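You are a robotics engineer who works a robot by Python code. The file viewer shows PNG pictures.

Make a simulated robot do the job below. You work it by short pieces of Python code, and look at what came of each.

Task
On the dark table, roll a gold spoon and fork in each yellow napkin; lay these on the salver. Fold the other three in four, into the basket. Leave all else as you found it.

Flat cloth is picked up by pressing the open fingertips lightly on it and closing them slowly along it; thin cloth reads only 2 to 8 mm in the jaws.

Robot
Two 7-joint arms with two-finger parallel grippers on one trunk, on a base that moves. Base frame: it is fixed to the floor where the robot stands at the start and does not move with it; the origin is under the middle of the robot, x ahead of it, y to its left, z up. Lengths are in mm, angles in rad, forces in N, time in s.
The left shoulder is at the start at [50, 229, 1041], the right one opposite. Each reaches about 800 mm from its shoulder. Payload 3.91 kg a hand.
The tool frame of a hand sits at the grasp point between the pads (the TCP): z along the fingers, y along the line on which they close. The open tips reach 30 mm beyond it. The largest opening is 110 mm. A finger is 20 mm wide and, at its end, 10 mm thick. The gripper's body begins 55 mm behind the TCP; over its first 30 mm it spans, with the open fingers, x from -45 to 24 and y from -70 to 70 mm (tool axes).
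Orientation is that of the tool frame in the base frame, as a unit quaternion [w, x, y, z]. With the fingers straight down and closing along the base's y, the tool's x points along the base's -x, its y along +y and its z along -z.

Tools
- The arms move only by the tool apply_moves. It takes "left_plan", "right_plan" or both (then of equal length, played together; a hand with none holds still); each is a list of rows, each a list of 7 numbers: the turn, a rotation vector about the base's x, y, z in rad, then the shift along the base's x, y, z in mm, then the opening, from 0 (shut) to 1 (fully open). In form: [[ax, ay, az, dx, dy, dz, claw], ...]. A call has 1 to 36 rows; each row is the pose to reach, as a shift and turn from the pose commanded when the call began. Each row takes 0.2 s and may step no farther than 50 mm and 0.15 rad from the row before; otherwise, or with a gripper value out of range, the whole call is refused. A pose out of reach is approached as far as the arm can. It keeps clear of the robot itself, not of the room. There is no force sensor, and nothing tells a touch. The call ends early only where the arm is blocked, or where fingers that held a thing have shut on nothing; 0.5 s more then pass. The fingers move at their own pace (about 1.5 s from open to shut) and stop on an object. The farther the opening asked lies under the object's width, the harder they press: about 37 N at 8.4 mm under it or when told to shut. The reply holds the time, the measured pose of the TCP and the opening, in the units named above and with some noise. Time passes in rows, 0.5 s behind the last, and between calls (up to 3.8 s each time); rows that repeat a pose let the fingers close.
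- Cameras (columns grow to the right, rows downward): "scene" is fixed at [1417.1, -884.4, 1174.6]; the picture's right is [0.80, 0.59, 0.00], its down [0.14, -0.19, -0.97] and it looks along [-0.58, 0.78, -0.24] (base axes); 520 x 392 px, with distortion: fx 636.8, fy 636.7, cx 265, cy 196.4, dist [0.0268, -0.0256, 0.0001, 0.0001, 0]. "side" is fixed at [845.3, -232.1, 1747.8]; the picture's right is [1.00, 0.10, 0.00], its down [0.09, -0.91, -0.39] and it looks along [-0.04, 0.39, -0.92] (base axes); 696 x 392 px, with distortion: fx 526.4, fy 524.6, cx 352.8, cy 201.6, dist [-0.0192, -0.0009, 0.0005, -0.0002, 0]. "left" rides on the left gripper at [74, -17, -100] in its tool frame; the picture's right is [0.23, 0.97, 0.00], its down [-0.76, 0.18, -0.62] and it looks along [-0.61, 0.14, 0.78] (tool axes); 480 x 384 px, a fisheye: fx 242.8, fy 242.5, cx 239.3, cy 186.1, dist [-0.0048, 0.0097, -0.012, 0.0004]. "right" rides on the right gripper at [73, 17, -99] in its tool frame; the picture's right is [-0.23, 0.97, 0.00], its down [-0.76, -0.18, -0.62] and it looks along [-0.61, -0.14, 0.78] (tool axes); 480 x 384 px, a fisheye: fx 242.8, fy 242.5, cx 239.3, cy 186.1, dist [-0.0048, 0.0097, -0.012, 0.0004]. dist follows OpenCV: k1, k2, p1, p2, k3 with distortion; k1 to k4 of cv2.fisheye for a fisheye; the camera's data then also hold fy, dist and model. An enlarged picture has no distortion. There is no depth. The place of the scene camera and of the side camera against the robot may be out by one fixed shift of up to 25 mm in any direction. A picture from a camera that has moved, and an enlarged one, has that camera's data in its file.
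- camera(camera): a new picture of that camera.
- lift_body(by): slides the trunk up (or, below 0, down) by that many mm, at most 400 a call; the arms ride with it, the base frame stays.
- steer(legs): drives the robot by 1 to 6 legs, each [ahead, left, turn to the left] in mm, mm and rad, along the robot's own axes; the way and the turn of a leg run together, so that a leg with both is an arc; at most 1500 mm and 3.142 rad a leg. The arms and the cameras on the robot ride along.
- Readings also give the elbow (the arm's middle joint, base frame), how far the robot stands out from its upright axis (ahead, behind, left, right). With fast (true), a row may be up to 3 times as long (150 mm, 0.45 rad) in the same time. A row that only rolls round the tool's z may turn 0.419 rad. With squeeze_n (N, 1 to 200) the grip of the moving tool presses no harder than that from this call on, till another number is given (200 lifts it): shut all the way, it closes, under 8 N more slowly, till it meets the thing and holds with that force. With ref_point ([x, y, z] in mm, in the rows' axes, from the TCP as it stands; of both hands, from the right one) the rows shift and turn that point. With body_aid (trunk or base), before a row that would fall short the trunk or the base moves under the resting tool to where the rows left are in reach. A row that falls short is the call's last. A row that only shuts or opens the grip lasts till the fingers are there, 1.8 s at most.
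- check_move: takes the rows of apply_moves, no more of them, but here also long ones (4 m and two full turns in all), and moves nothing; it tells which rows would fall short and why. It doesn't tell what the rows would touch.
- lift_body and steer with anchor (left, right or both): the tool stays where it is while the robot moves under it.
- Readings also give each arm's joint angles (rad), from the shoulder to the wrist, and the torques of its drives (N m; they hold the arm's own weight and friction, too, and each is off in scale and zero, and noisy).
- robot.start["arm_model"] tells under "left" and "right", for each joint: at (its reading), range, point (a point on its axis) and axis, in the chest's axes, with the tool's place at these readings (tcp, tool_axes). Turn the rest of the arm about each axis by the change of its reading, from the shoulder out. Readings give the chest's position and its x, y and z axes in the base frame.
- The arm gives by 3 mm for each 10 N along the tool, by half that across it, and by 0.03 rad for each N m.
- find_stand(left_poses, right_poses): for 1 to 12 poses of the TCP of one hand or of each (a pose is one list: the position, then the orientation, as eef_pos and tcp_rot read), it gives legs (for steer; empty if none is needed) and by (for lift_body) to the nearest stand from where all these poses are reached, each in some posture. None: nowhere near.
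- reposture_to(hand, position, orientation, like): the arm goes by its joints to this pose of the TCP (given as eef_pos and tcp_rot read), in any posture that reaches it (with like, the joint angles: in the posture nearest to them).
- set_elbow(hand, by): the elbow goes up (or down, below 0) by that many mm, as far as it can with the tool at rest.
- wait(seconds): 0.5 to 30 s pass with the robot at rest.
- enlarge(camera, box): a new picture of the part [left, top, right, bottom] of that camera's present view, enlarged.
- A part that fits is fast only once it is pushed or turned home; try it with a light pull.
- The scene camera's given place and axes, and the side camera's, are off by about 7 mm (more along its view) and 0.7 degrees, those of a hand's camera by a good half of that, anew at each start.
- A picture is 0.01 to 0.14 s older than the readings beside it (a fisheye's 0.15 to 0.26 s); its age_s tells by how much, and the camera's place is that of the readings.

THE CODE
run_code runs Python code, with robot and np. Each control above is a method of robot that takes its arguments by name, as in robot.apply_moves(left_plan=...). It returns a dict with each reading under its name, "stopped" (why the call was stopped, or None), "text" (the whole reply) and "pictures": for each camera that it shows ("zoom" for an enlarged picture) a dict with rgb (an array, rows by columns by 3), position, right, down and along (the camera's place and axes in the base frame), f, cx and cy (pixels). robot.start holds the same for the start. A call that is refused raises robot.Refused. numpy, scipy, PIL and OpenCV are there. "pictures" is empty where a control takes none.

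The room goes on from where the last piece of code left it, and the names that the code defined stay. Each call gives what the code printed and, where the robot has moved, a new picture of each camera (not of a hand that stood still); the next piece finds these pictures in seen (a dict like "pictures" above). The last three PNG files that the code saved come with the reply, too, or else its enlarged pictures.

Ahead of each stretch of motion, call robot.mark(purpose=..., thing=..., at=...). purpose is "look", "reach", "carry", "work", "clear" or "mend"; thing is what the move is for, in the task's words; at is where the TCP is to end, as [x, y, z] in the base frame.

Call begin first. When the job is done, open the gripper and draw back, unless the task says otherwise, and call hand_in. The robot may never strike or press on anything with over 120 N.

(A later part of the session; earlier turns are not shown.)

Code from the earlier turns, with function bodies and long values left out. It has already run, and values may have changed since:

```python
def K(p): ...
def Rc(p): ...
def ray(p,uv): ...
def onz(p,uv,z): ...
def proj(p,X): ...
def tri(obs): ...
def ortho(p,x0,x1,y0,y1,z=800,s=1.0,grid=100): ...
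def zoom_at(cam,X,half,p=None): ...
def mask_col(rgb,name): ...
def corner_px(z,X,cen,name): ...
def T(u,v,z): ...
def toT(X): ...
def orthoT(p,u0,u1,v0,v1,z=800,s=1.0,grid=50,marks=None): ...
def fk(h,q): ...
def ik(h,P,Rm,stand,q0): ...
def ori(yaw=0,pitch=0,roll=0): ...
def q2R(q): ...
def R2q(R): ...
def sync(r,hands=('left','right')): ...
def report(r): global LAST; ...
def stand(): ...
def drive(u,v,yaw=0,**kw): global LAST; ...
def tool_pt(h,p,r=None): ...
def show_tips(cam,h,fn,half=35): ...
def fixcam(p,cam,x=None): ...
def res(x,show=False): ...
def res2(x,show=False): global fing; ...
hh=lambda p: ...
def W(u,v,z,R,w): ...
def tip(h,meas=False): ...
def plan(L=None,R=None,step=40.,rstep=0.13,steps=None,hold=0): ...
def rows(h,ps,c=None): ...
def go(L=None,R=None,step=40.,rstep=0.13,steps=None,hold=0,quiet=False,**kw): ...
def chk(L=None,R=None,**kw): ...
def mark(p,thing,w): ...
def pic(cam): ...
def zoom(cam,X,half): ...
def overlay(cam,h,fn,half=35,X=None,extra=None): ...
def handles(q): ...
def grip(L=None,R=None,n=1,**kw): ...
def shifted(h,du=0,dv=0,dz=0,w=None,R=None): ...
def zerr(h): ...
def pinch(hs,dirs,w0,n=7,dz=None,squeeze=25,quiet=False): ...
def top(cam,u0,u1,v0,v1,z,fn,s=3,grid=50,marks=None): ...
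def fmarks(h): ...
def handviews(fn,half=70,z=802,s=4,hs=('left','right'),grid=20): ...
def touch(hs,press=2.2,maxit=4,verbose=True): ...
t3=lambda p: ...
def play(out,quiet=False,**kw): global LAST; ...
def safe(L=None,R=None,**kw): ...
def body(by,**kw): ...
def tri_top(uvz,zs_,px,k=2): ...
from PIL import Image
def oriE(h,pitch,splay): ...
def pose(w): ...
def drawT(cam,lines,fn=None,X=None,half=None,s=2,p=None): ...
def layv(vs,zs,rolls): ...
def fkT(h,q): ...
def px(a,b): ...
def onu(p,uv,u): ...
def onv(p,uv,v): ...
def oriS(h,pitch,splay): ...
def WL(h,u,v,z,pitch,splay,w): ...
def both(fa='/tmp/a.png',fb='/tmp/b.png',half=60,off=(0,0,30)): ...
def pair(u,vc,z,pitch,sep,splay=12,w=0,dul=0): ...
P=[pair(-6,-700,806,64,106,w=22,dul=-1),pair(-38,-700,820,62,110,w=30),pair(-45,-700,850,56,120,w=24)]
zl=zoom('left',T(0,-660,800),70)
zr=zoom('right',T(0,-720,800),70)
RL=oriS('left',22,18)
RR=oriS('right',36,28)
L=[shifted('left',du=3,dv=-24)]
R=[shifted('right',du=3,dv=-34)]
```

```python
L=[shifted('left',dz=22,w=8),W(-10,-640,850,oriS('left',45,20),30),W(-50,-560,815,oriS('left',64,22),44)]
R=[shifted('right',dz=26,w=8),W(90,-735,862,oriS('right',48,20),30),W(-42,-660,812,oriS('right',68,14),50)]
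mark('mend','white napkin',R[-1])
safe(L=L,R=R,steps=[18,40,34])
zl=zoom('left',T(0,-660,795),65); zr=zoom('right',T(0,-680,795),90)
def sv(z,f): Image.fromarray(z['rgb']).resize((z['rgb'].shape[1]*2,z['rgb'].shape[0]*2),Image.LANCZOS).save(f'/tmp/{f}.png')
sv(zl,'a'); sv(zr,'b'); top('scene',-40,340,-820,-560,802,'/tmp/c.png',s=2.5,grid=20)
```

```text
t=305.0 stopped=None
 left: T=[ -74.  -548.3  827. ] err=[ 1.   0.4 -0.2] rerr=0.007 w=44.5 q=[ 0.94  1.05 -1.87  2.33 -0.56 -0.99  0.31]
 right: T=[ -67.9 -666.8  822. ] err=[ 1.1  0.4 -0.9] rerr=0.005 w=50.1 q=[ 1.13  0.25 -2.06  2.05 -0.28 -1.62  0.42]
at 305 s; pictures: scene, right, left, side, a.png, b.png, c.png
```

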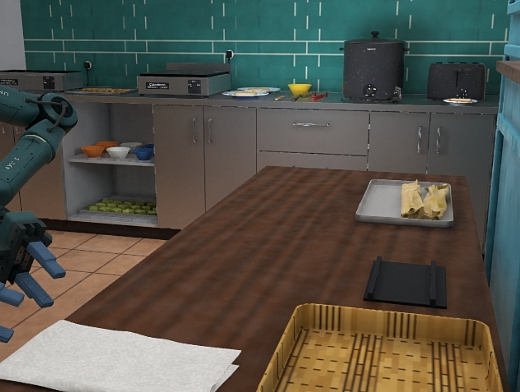

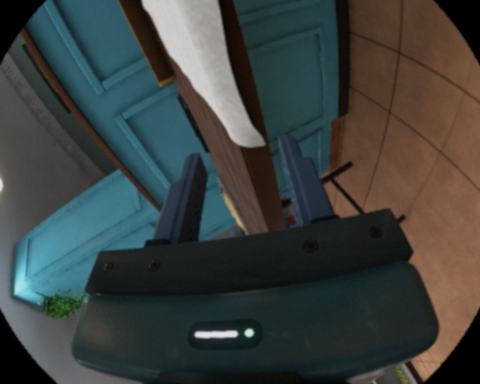

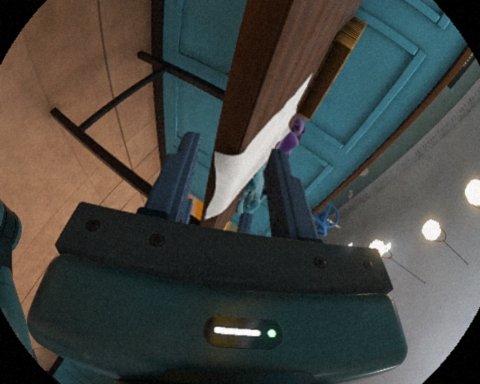

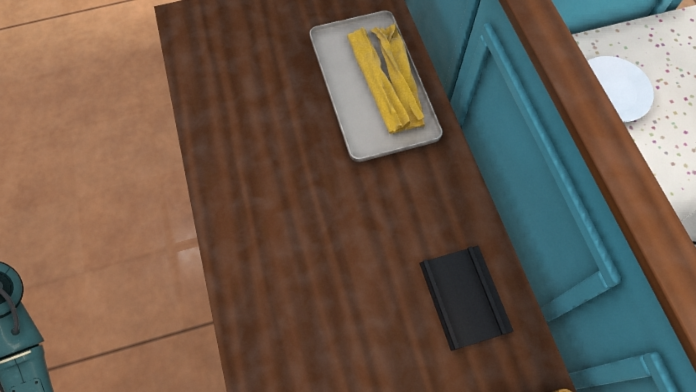

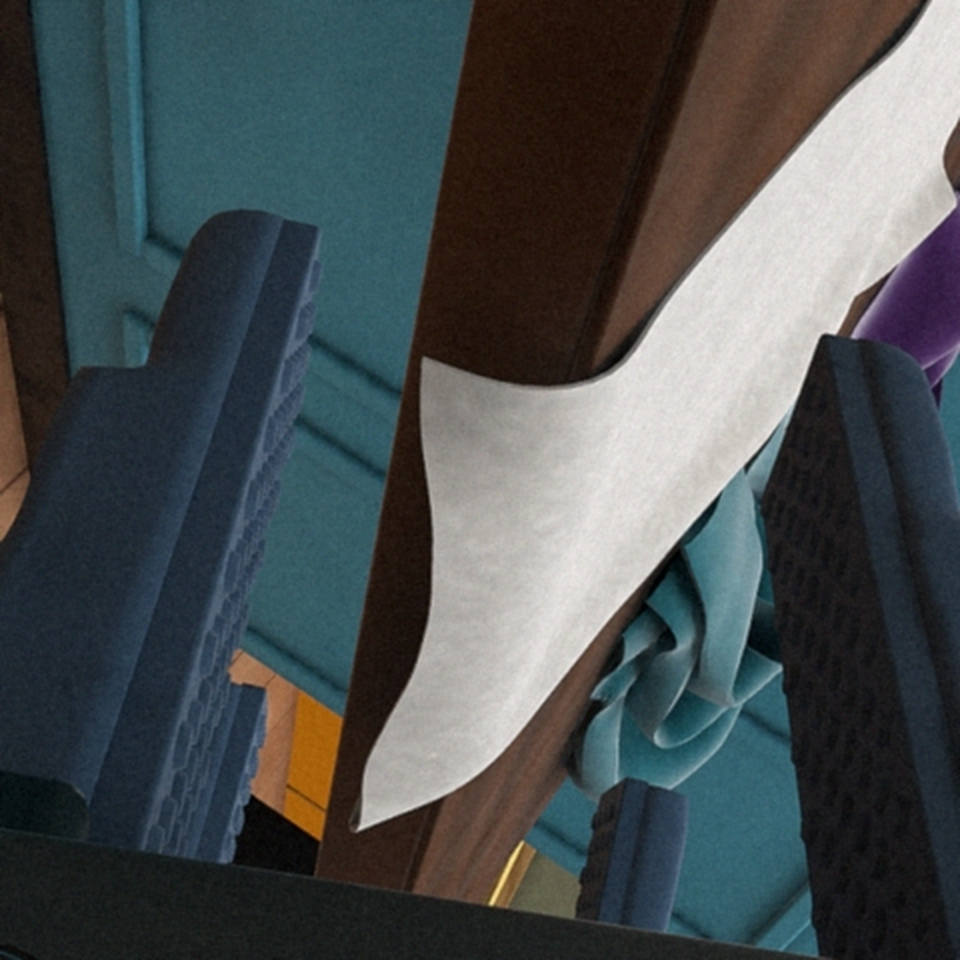

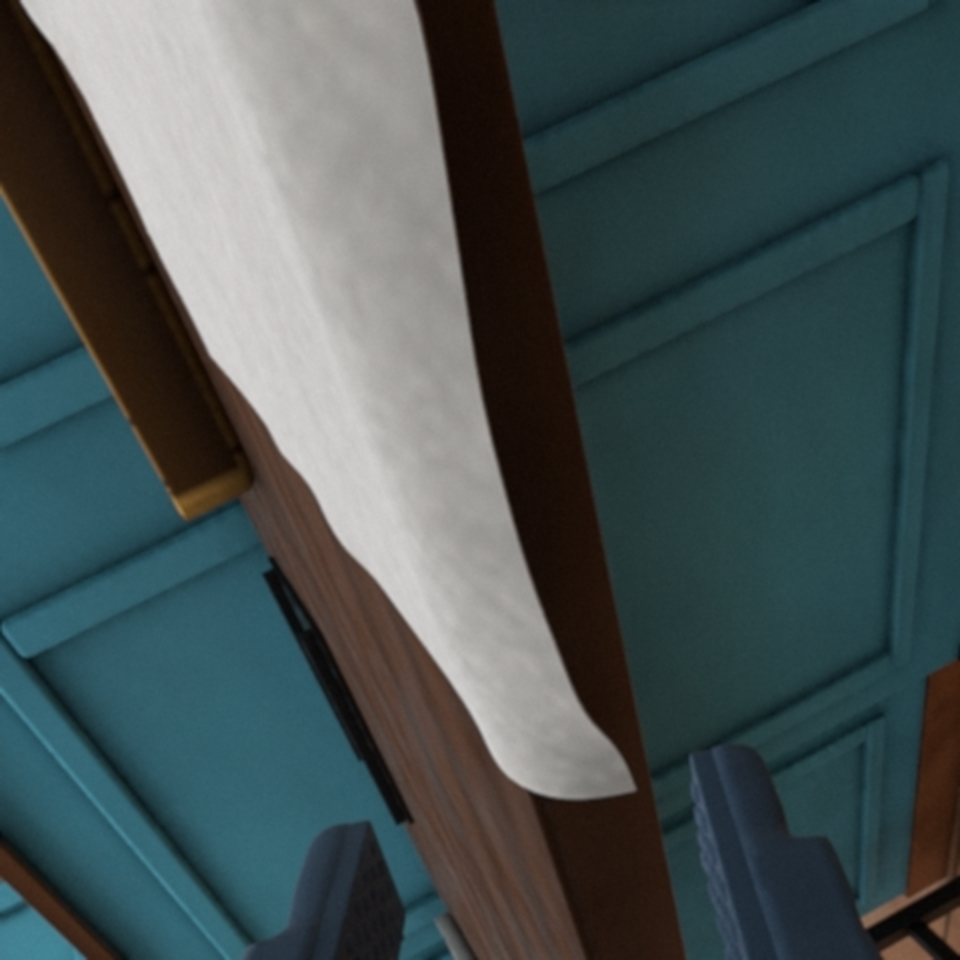

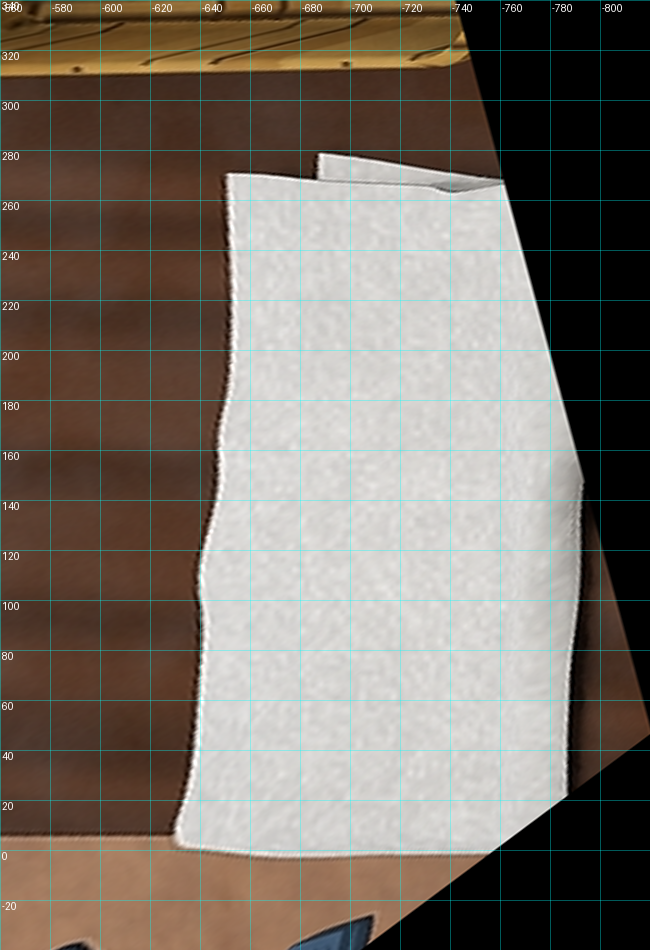

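```python
X,e=tri([(zl,px(423,357)),(zr,px(636,791))]); print('A',toT(X).round(1),e)
for u in(0,3,6):
    print(u,'L top',onu(zl,px(640,200),u).round(1),'bot',onu(zl,px(440,200),u).round(1),'| R top',onu(zr,px(560,880),u).round(1),'bot',onu(zr,px(670,880),u).round(1))
print('M ray',[onv(zl,px(355,831),v).round(1) for v in(-775,-785,-795)])
print([onv(zl,px(*uv),-629).round(1) for uv in[(423,357),(480,378),(550,388),(610,372),(640,340)]])
```

```text
A [  -8.  -626.8  780.4] [1.01 1.01]
0 L top [   0.  -584.7  802.3] bot [   0.  -604.6  775.7] | R top [   0.  -602.8  799.1] bot [   0.  -583.2  771.3]
3 L top [   3.  -587.8  801.4] bot [   3.  -608.2  774.3] | R top [   3.  -599.4  798.3] bot [   3.  -579.4  770. ]
6 L top [   6.  -591.   800.5] bot [   6.  -611.8  772.8] | R top [   6.  -596.   797.6] bot [   6.  -575.6  768.7]
M ray [array([ -17.9, -775. ,  791.9]), array([ -14.3, -785. ,  790.3]), array([ -10.6, -795. ,  788.7])]
[array([  -6.1, -629. ,  780.6]), array([  -3.8, -629. ,  789.1]), array([   1.4, -629. ,  798. ]), array([   9.7, -629. ,  803.4]), array([  17.8, -629. ,  803.8])]
at 305 s; pictures: none, as the robot has not moved
```

```python
R=[WL('right',u,v,z,70,10,w) for u,v,z,w in((-26,-640,768,52),(-2,-634,767,52),(-2,-634,778,42),(-6,-634,788,30),(-7,-634,797,18),(-5,-634,803,8),(-5,-634,805,0))]
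mark('mend','white napkin',R[-1])
safe(R=R,steps=[28,14,10,10,10,10,10],hold=1,squeeze_n=30)
zl=zoom('left',T(0,-660,795),65); zr=zoom('right',T(0,-660,800),70); sv(zl,'a'); sv(zr,'b')
```

```text
t=307.5 stopped=None
 left: T=[ -73.9 -548.8  826.5] err=[ 1.1 -0.1 -0.7] rerr=0.006 w=44.5 q=[ 0.94  1.04 -1.87  2.32 -0.56 -0.99  0.32]
 right: T=[ -31.7 -639.4  814.8] err=[ 1.  -0.2 -0.3] rerr=0.005 w=1.8 q=[ 1.1   0.14 -2.01  1.84 -0.24 -1.6   0.39]
at 307 s; pictures: scene, right, side, a.png, b.png
```

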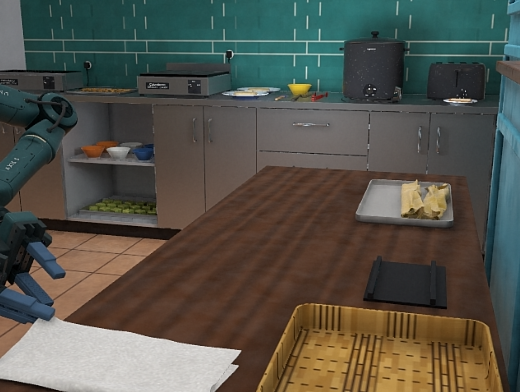

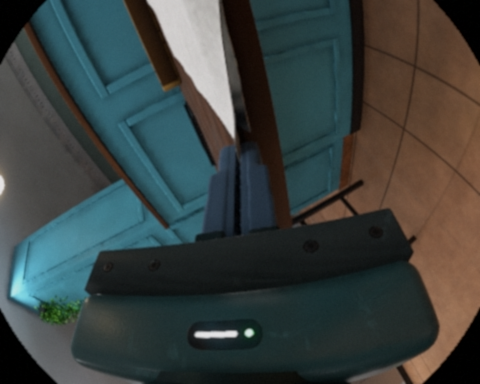

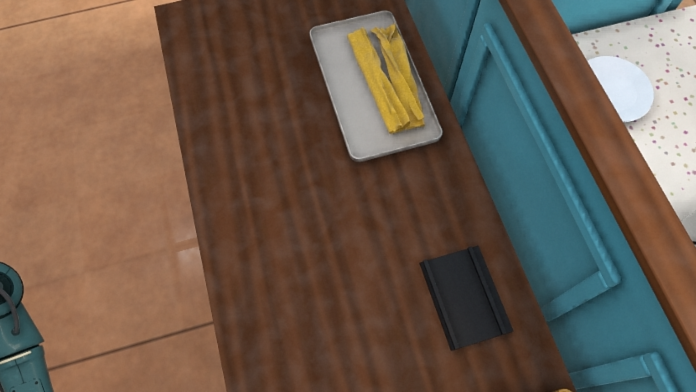

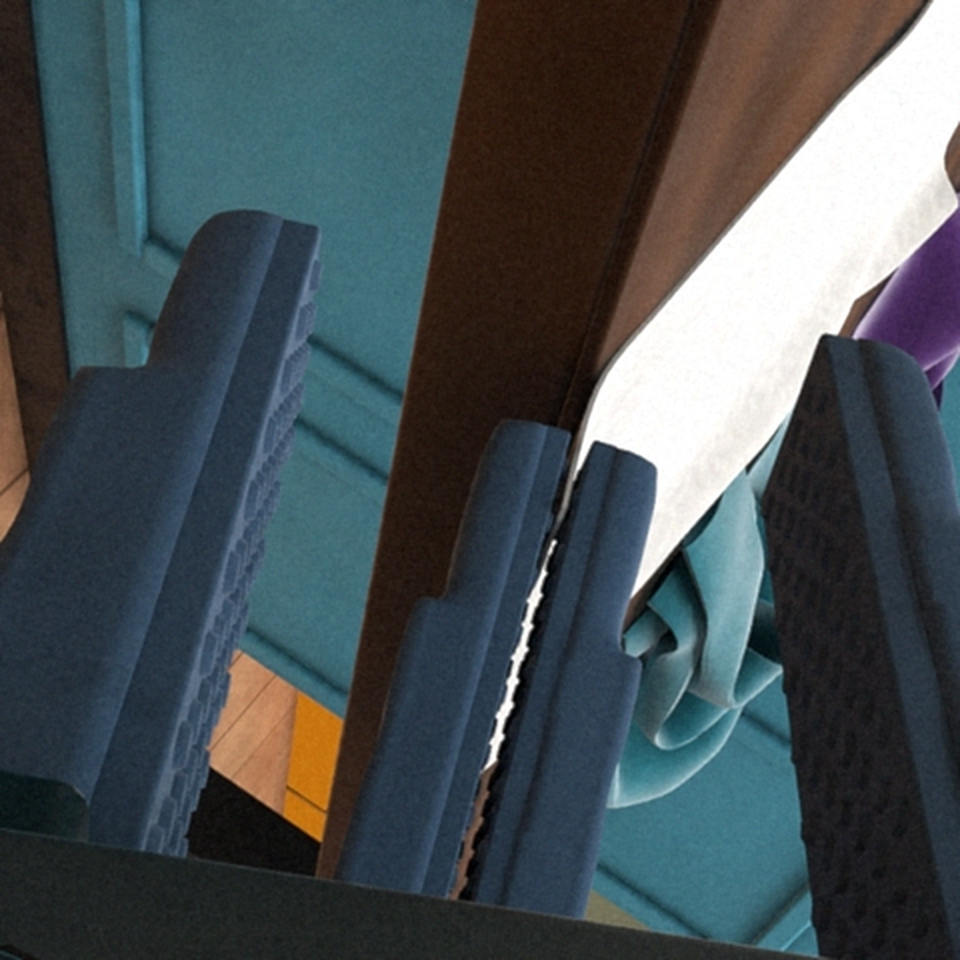

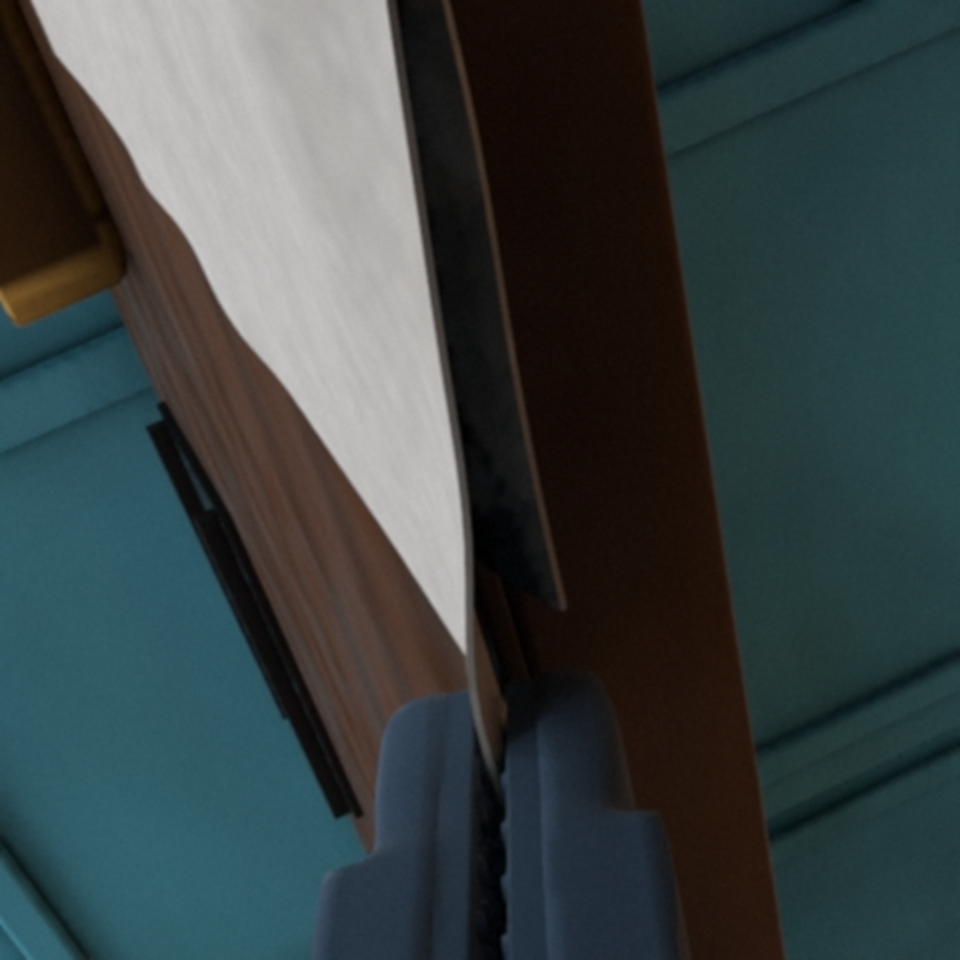

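```python
print('B ray',[onu(zr,px(565,610),u).round(1) for u in(-8,-12,-16)])
Rr=oriS('right',68,10)
R=[W(u,v,z,Rr,0) for u,v,z in((0,-655,845),(12,-700,895),(24,-760,928),(24,-815,928),(18,-826,906))]
mark('mend','white napkin',R[-1])
safe(R=R,step=26)
zl=zoom('left',T(0,-720,830),95); sv(zl,'a'); drawT('scene',[],'/tmp/b.png',T(110,-700,830),130)
```

```text
B ray [array([  -8. , -654.3,  795.7]), array([ -12. , -657.3,  796.9]), array([ -16. , -660.3,  798.1])]
t=310.1 stopped=None
 left: T=[ -73.9 -548.7  826.5] err=[ 1.1  0.  -0.7] rerr=0.006 w=44.5 q=[ 0.93  1.04 -1.87  2.32 -0.56 -0.99  0.32]
 right: T=[  -8.7 -830.9  916.4] err=[ 0.7  0.3 -0.7] rerr=0.003 w=1.8 q=[ 1.37  0.9  -1.96  2.37 -0.17 -1.29  0.26]
at 310 s; pictures: scene, right, side, a.png, b.png
```

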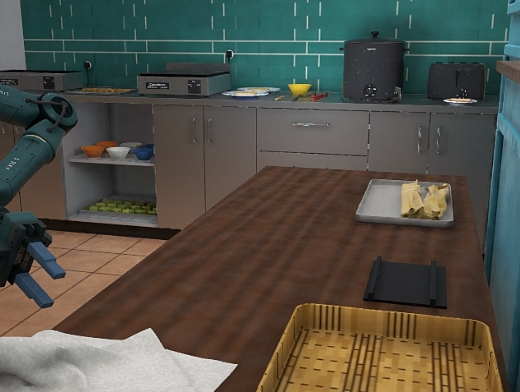

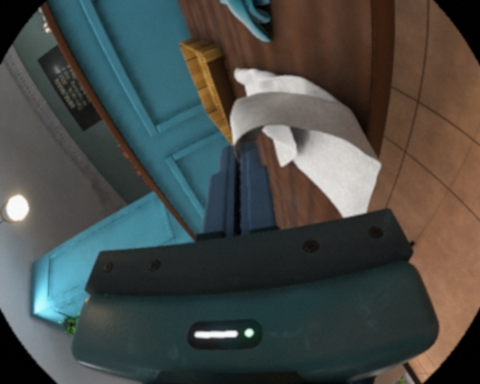

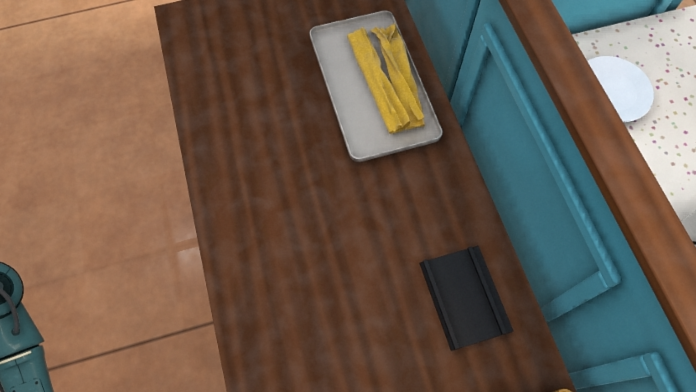

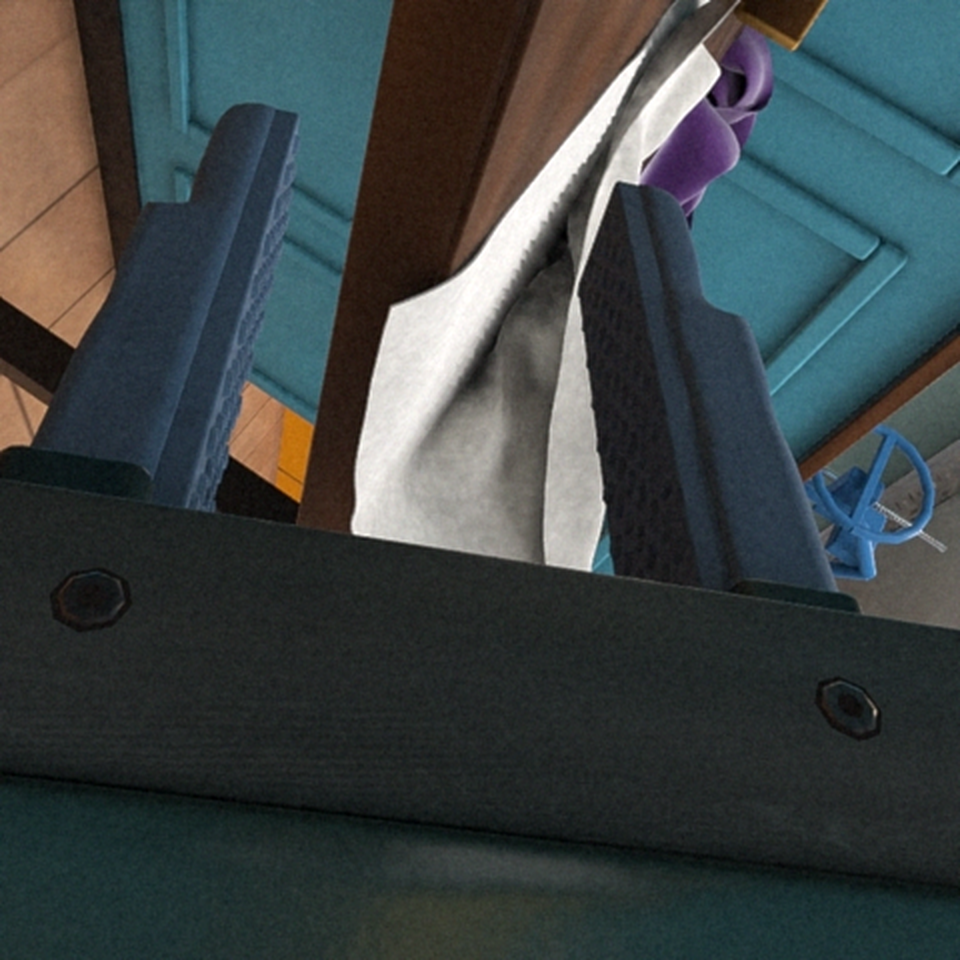

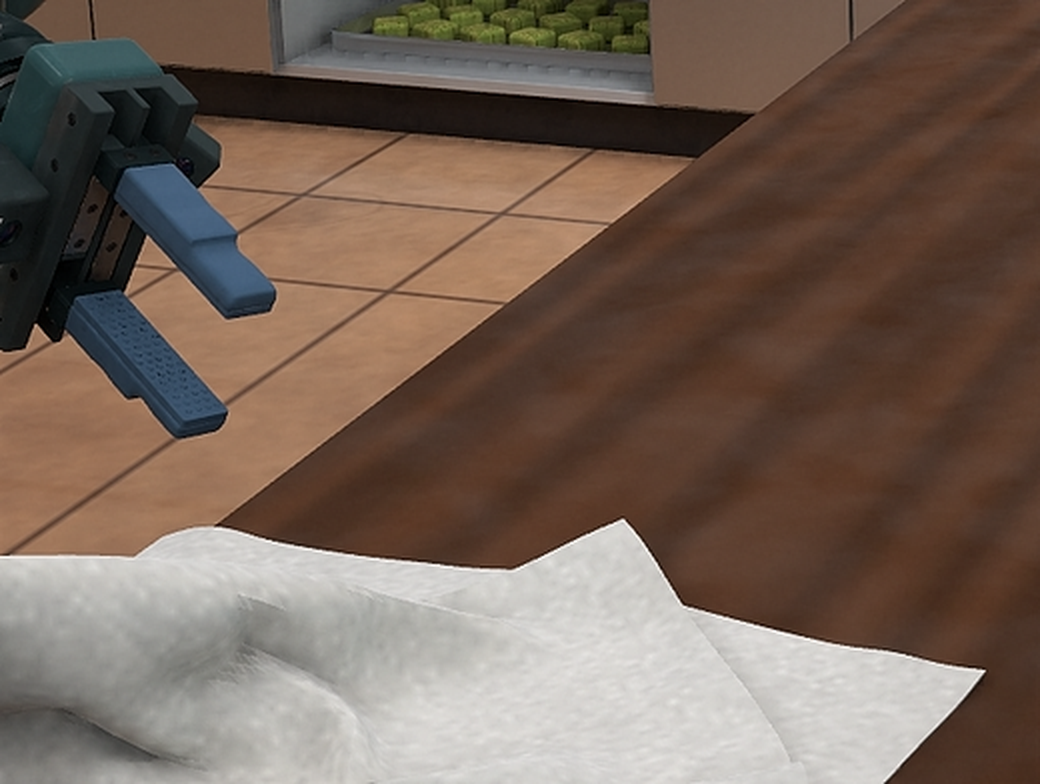

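```python
X,e=tri([(zl,px(390,305)),(zr,px(565,610))]); B=toT(X); print('B',B.round(1),e)
vB=B[1]-7
R=[W(u,v,z,Rr,0) for u,v,z in((20,-790,915),(16,-740,905),(10,vB-35,868),(4,vB-8,834),(2,vB,817))]
mark('mend','white napkin',R[-1])
safe(R=R,step=22)
zl=zoom('left',T(0,-690,810),70); sv(zl,'a'); zr=zoom('right',T(0,-700,805),110); sv(zr,'b'); drawT('scene',[],'/tmp/c.png',T(110,-700,830),130)
```

```text
B [ -10.6 -656.   795.5] [0.93 0.93]
t=312.9 stopped=None
 left: T=[ -73.9 -549.   826.8] err=[ 1.1 -0.3 -0.4] rerr=0.006 w=44.5 q=[ 0.94  1.04 -1.87  2.33 -0.56 -0.99  0.31]
 right: T=[ -24.9 -667.7  826.8] err=[ 0.5  0.4 -1.3] rerr=0.005 w=1.8 q=[ 1.13  0.26 -1.97  1.95 -0.22 -1.56  0.36]
at 313 s; pictures: scene, right, side, a.png, b.png, c.png
```

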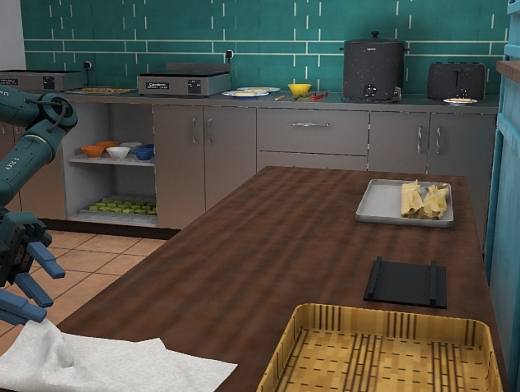

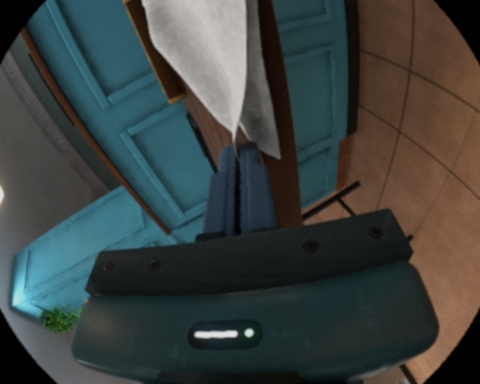

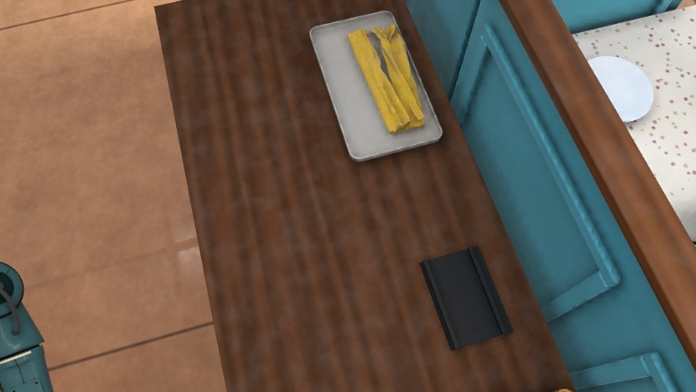

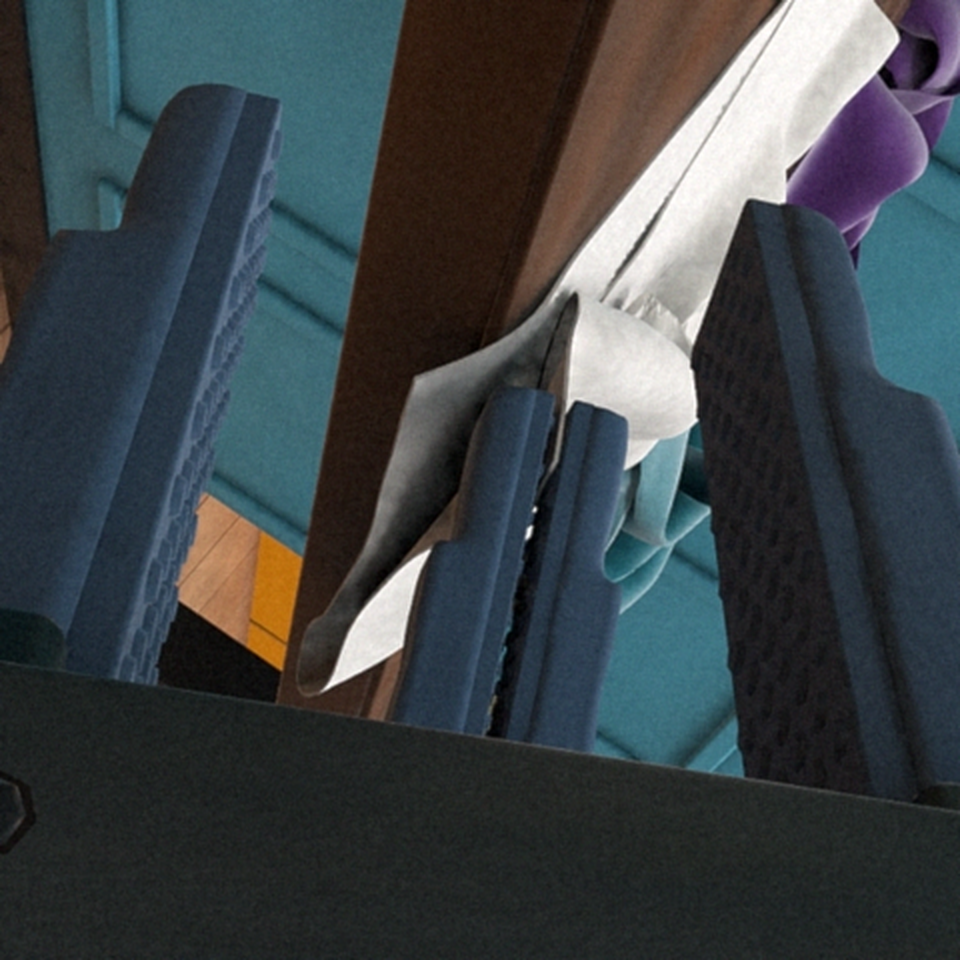

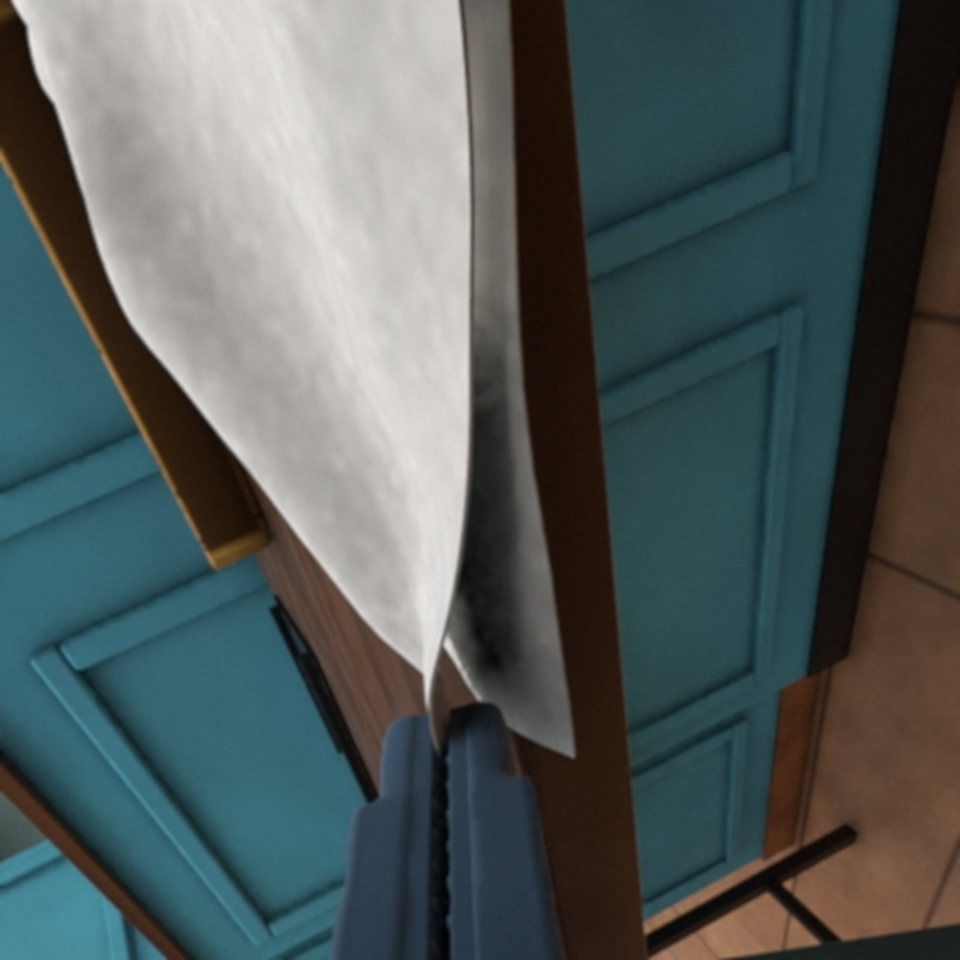

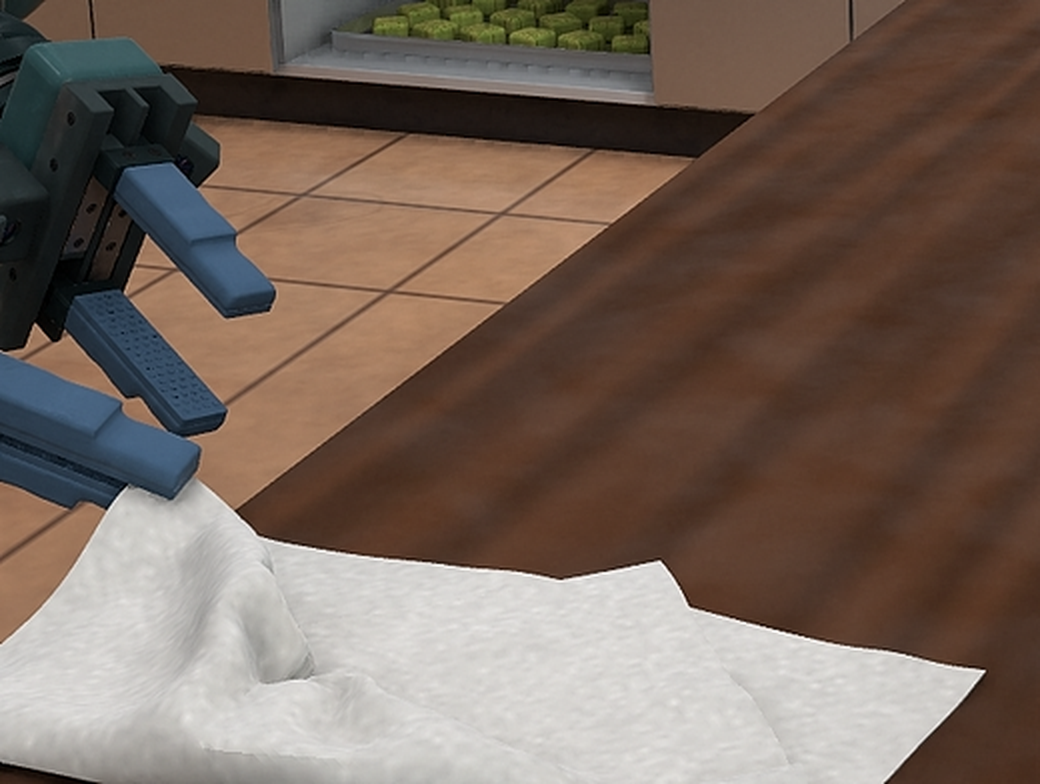

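```python
X,e=tri([(zl,px(415,376)),(zr,px(574,757))]); B=toT(X); print('B',B.round(1),e)
print('M ray',[onv(zl,px(310,694),v).round(1) for v in(-785,-795,-805)])
R=[WL('right',1,vB,817,68,10,14),WL('right',-22,vB-2,822,68,10,22),WL('right',-44,vB-40,812,68,11,36),WL('right',-42,-790,782,70,12,48)]
L=[shifted('left'),shifted('left'),W(-48,-590,812,oriS('left',66,18),46),WL('left',-40,-652,778,70,12,48)]
mark('reach','white napkin',R[-1])
safe(L=L,R=R,steps=[10,14,30,30])
zl=zoom('left',T(0,-700,800),80); sv(zl,'a'); zr=zoom('right',T(0,-740,800),80); sv(zr,'b'); drawT('scene',[],'/tmp/c.png',T(60,-700,810),80)
```

```text
B [  -9.2 -658.   793.8] [0.25 0.25]
M ray [array([ -21.6, -785. ,  794. ]), array([ -18.2, -795. ,  792.5]), array([ -14.7, -805. ,  791.1])]
t=315.0 stopped=None
 left: T=[ -58.3 -646.1  810.4] err=[ 1.1 -0.4 -0.2] rerr=0.002 w=47.5 q=[ 0.83  0.56 -1.82  2.11 -0.55 -1.44  0.2 ]
 right: T=[ -61.2 -796.4  813.8] err=[ 0.1 -0.2 -0.8] rerr=0.005 w=48.2 q=[ 1.16  0.67 -2.2   2.21 -0.53 -1.47  0.49]
at 315 s; pictures: scene, right, left, side, a.png, b.png, c.png
```

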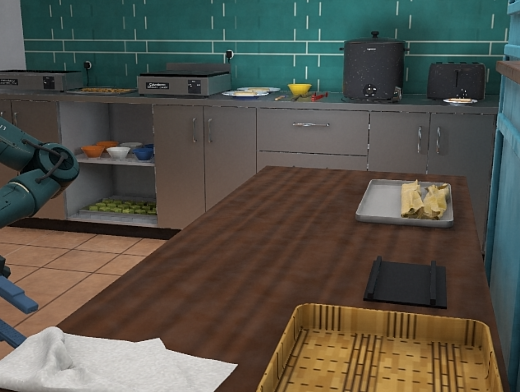

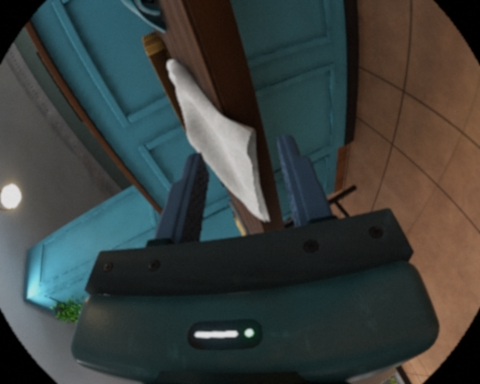

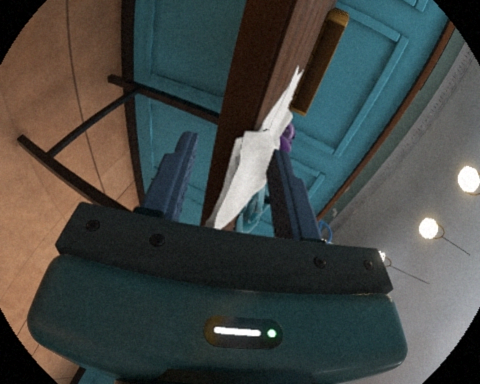

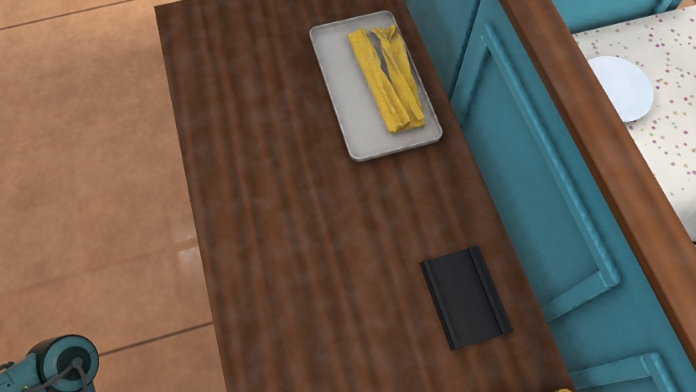

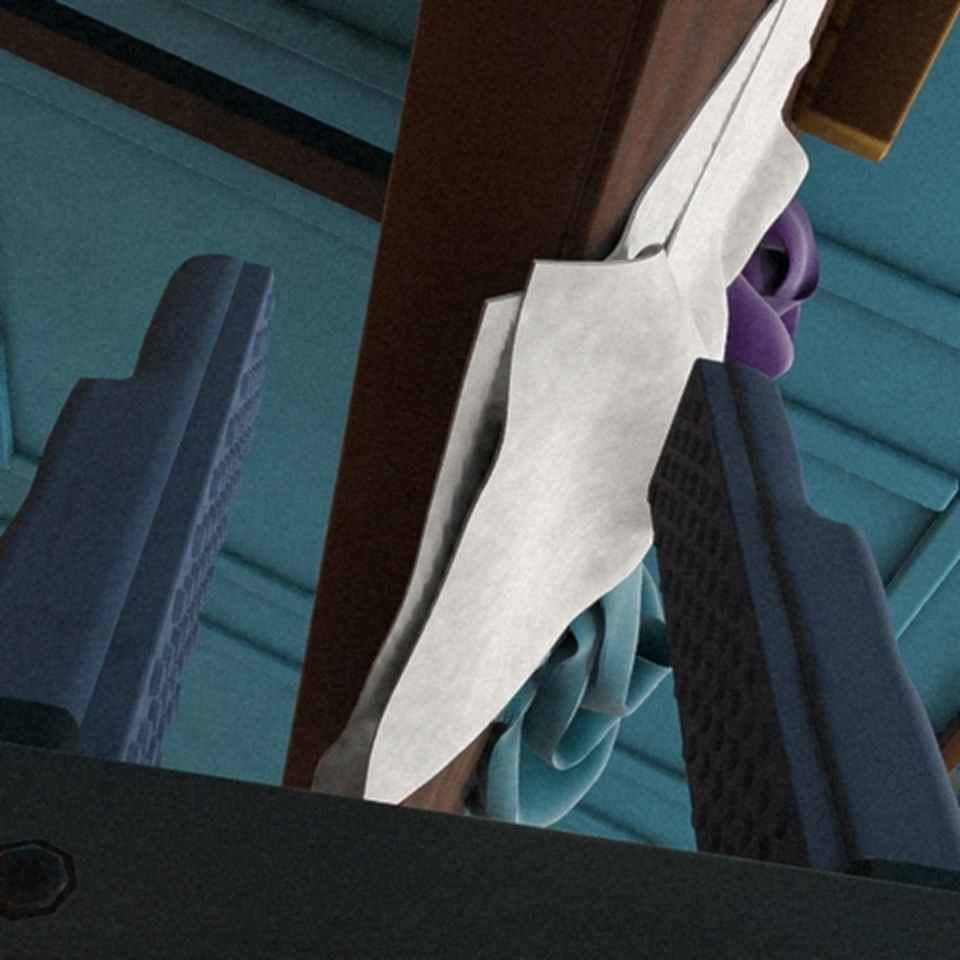

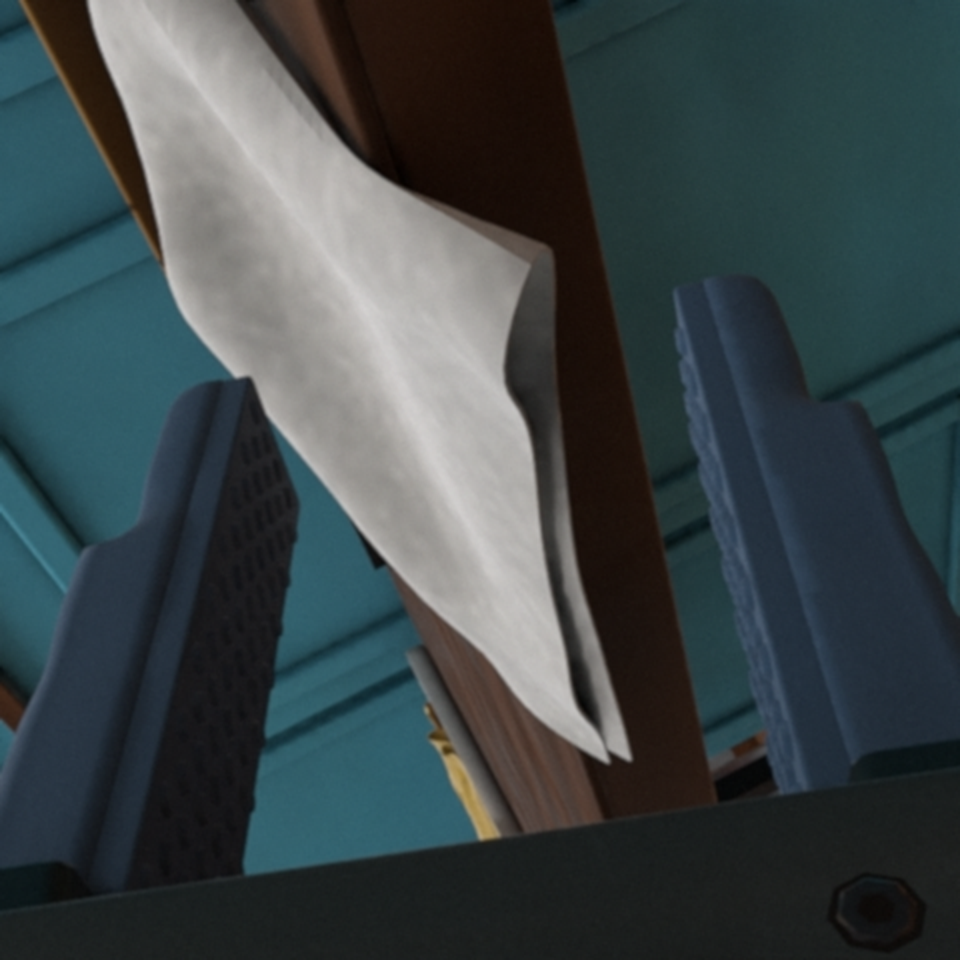

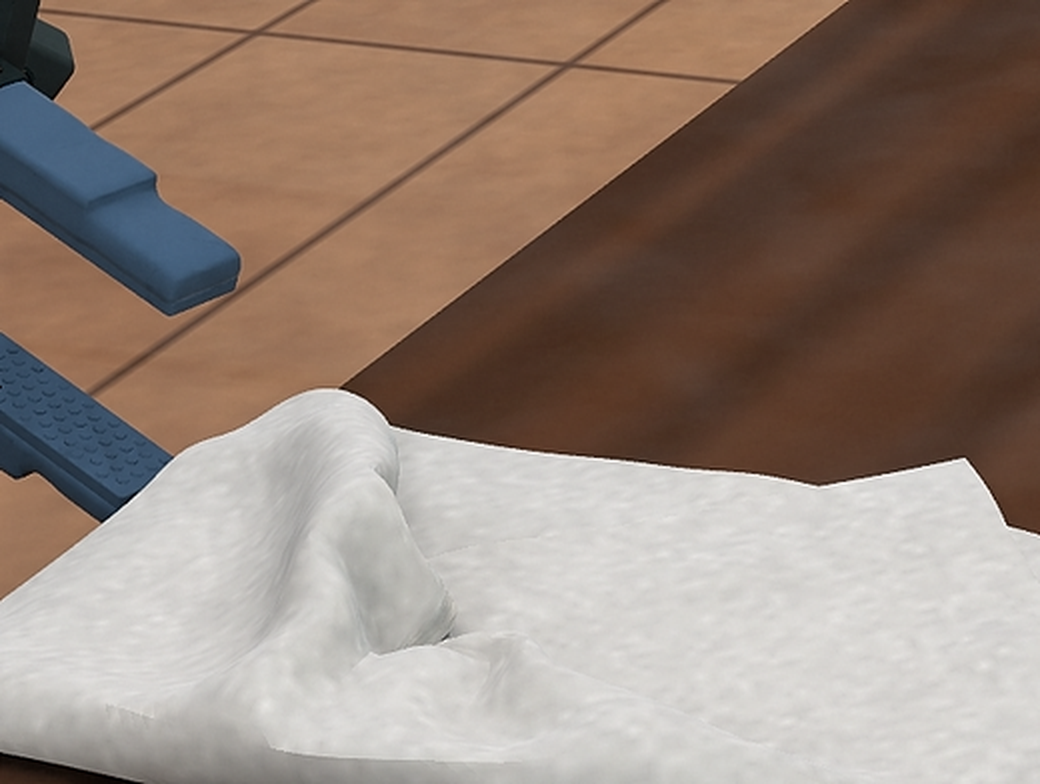

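```python
X,e=tri([(zl,px(533,260)),(zr,px(609,764))]); print('A',toT(X).round(1),e)
X,e=tri([(zl,px(484,299)),(zr,px(632,762))]); print('B',toT(X).round(1),e)
print('M ray',[onv(zr,px(540,243),v).round(1) for v in(-795,-800,-805,-810)])
for u in(3,):
    print(u,'L top',onu(zl,px(600,150),u).round(1),'bot',onu(zl,px(392,150),u).round(1),'| R top',onu(zr,px(365,100),u).round(1),'bot',onu(zr,px(571,100),u).round(1))
```

```text
A [  -4.8 -651.   794.8] [2.55 2.55]
B [  -9.7 -656.3  791. ] [2.5 2.5]
M ray [array([ -16. , -795. ,  785.7]), array([ -22.2, -800. ,  787.6]), array([ -28.4, -805. ,  789.6]), array([ -34.6, -810. ,  791.5])]
3 L top [   3.  -636.7  800. ] bot [   3.  -649.4  772.8] | R top [   3.  -811.8  798. ] bot [   3.  -799.5  771.2]
at 315 s; pictures: none, as the robot has not moved
```

```python
L=[WL('left',u,v,z,72,8,w) for u,v,z,w in((-18,-664,779,48),(-1,-668,779,46),(-1,-668,790,40),(0,-668,800,30),(1,-668,805,20),(4,-668,810,10),(5,-668,812,0))]
R=[WL('right',u,v,z,70,12,w) for u,v,z,w in((-22,-790,773,50),(-3,-788,772,50),(-3,-788,782,40),(-4,-788,792,30),(-4,-788,799,20),(-3,-788,804,10),(-3,-788,807,0))]
mark('reach','white napkin',L[-1])
safe(L=L,R=R,steps=[22,14,10,10,10,10,10],hold=1,squeeze_n=30)
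zl,zr=both(half=55)
```

```text
t=317.2 stopped=None
 left: T=[ -22.6 -663.8  820.7] err=[ 0.7  0.  -0.5] rerr=0.004 w=2.1 q=[ 0.85  0.46 -1.74  2.   -0.5  -1.48  0.15]
 right: T=[ -29.7 -794.4  815.9] err=[ 0.9 -0.2 -1.1] rerr=0.003 w=2.2 q=[ 1.21  0.66 -2.16  2.14 -0.47 -1.39  0.5 ]
at 317 s; pictures: scene, right, left, side, a.png, b.png
```

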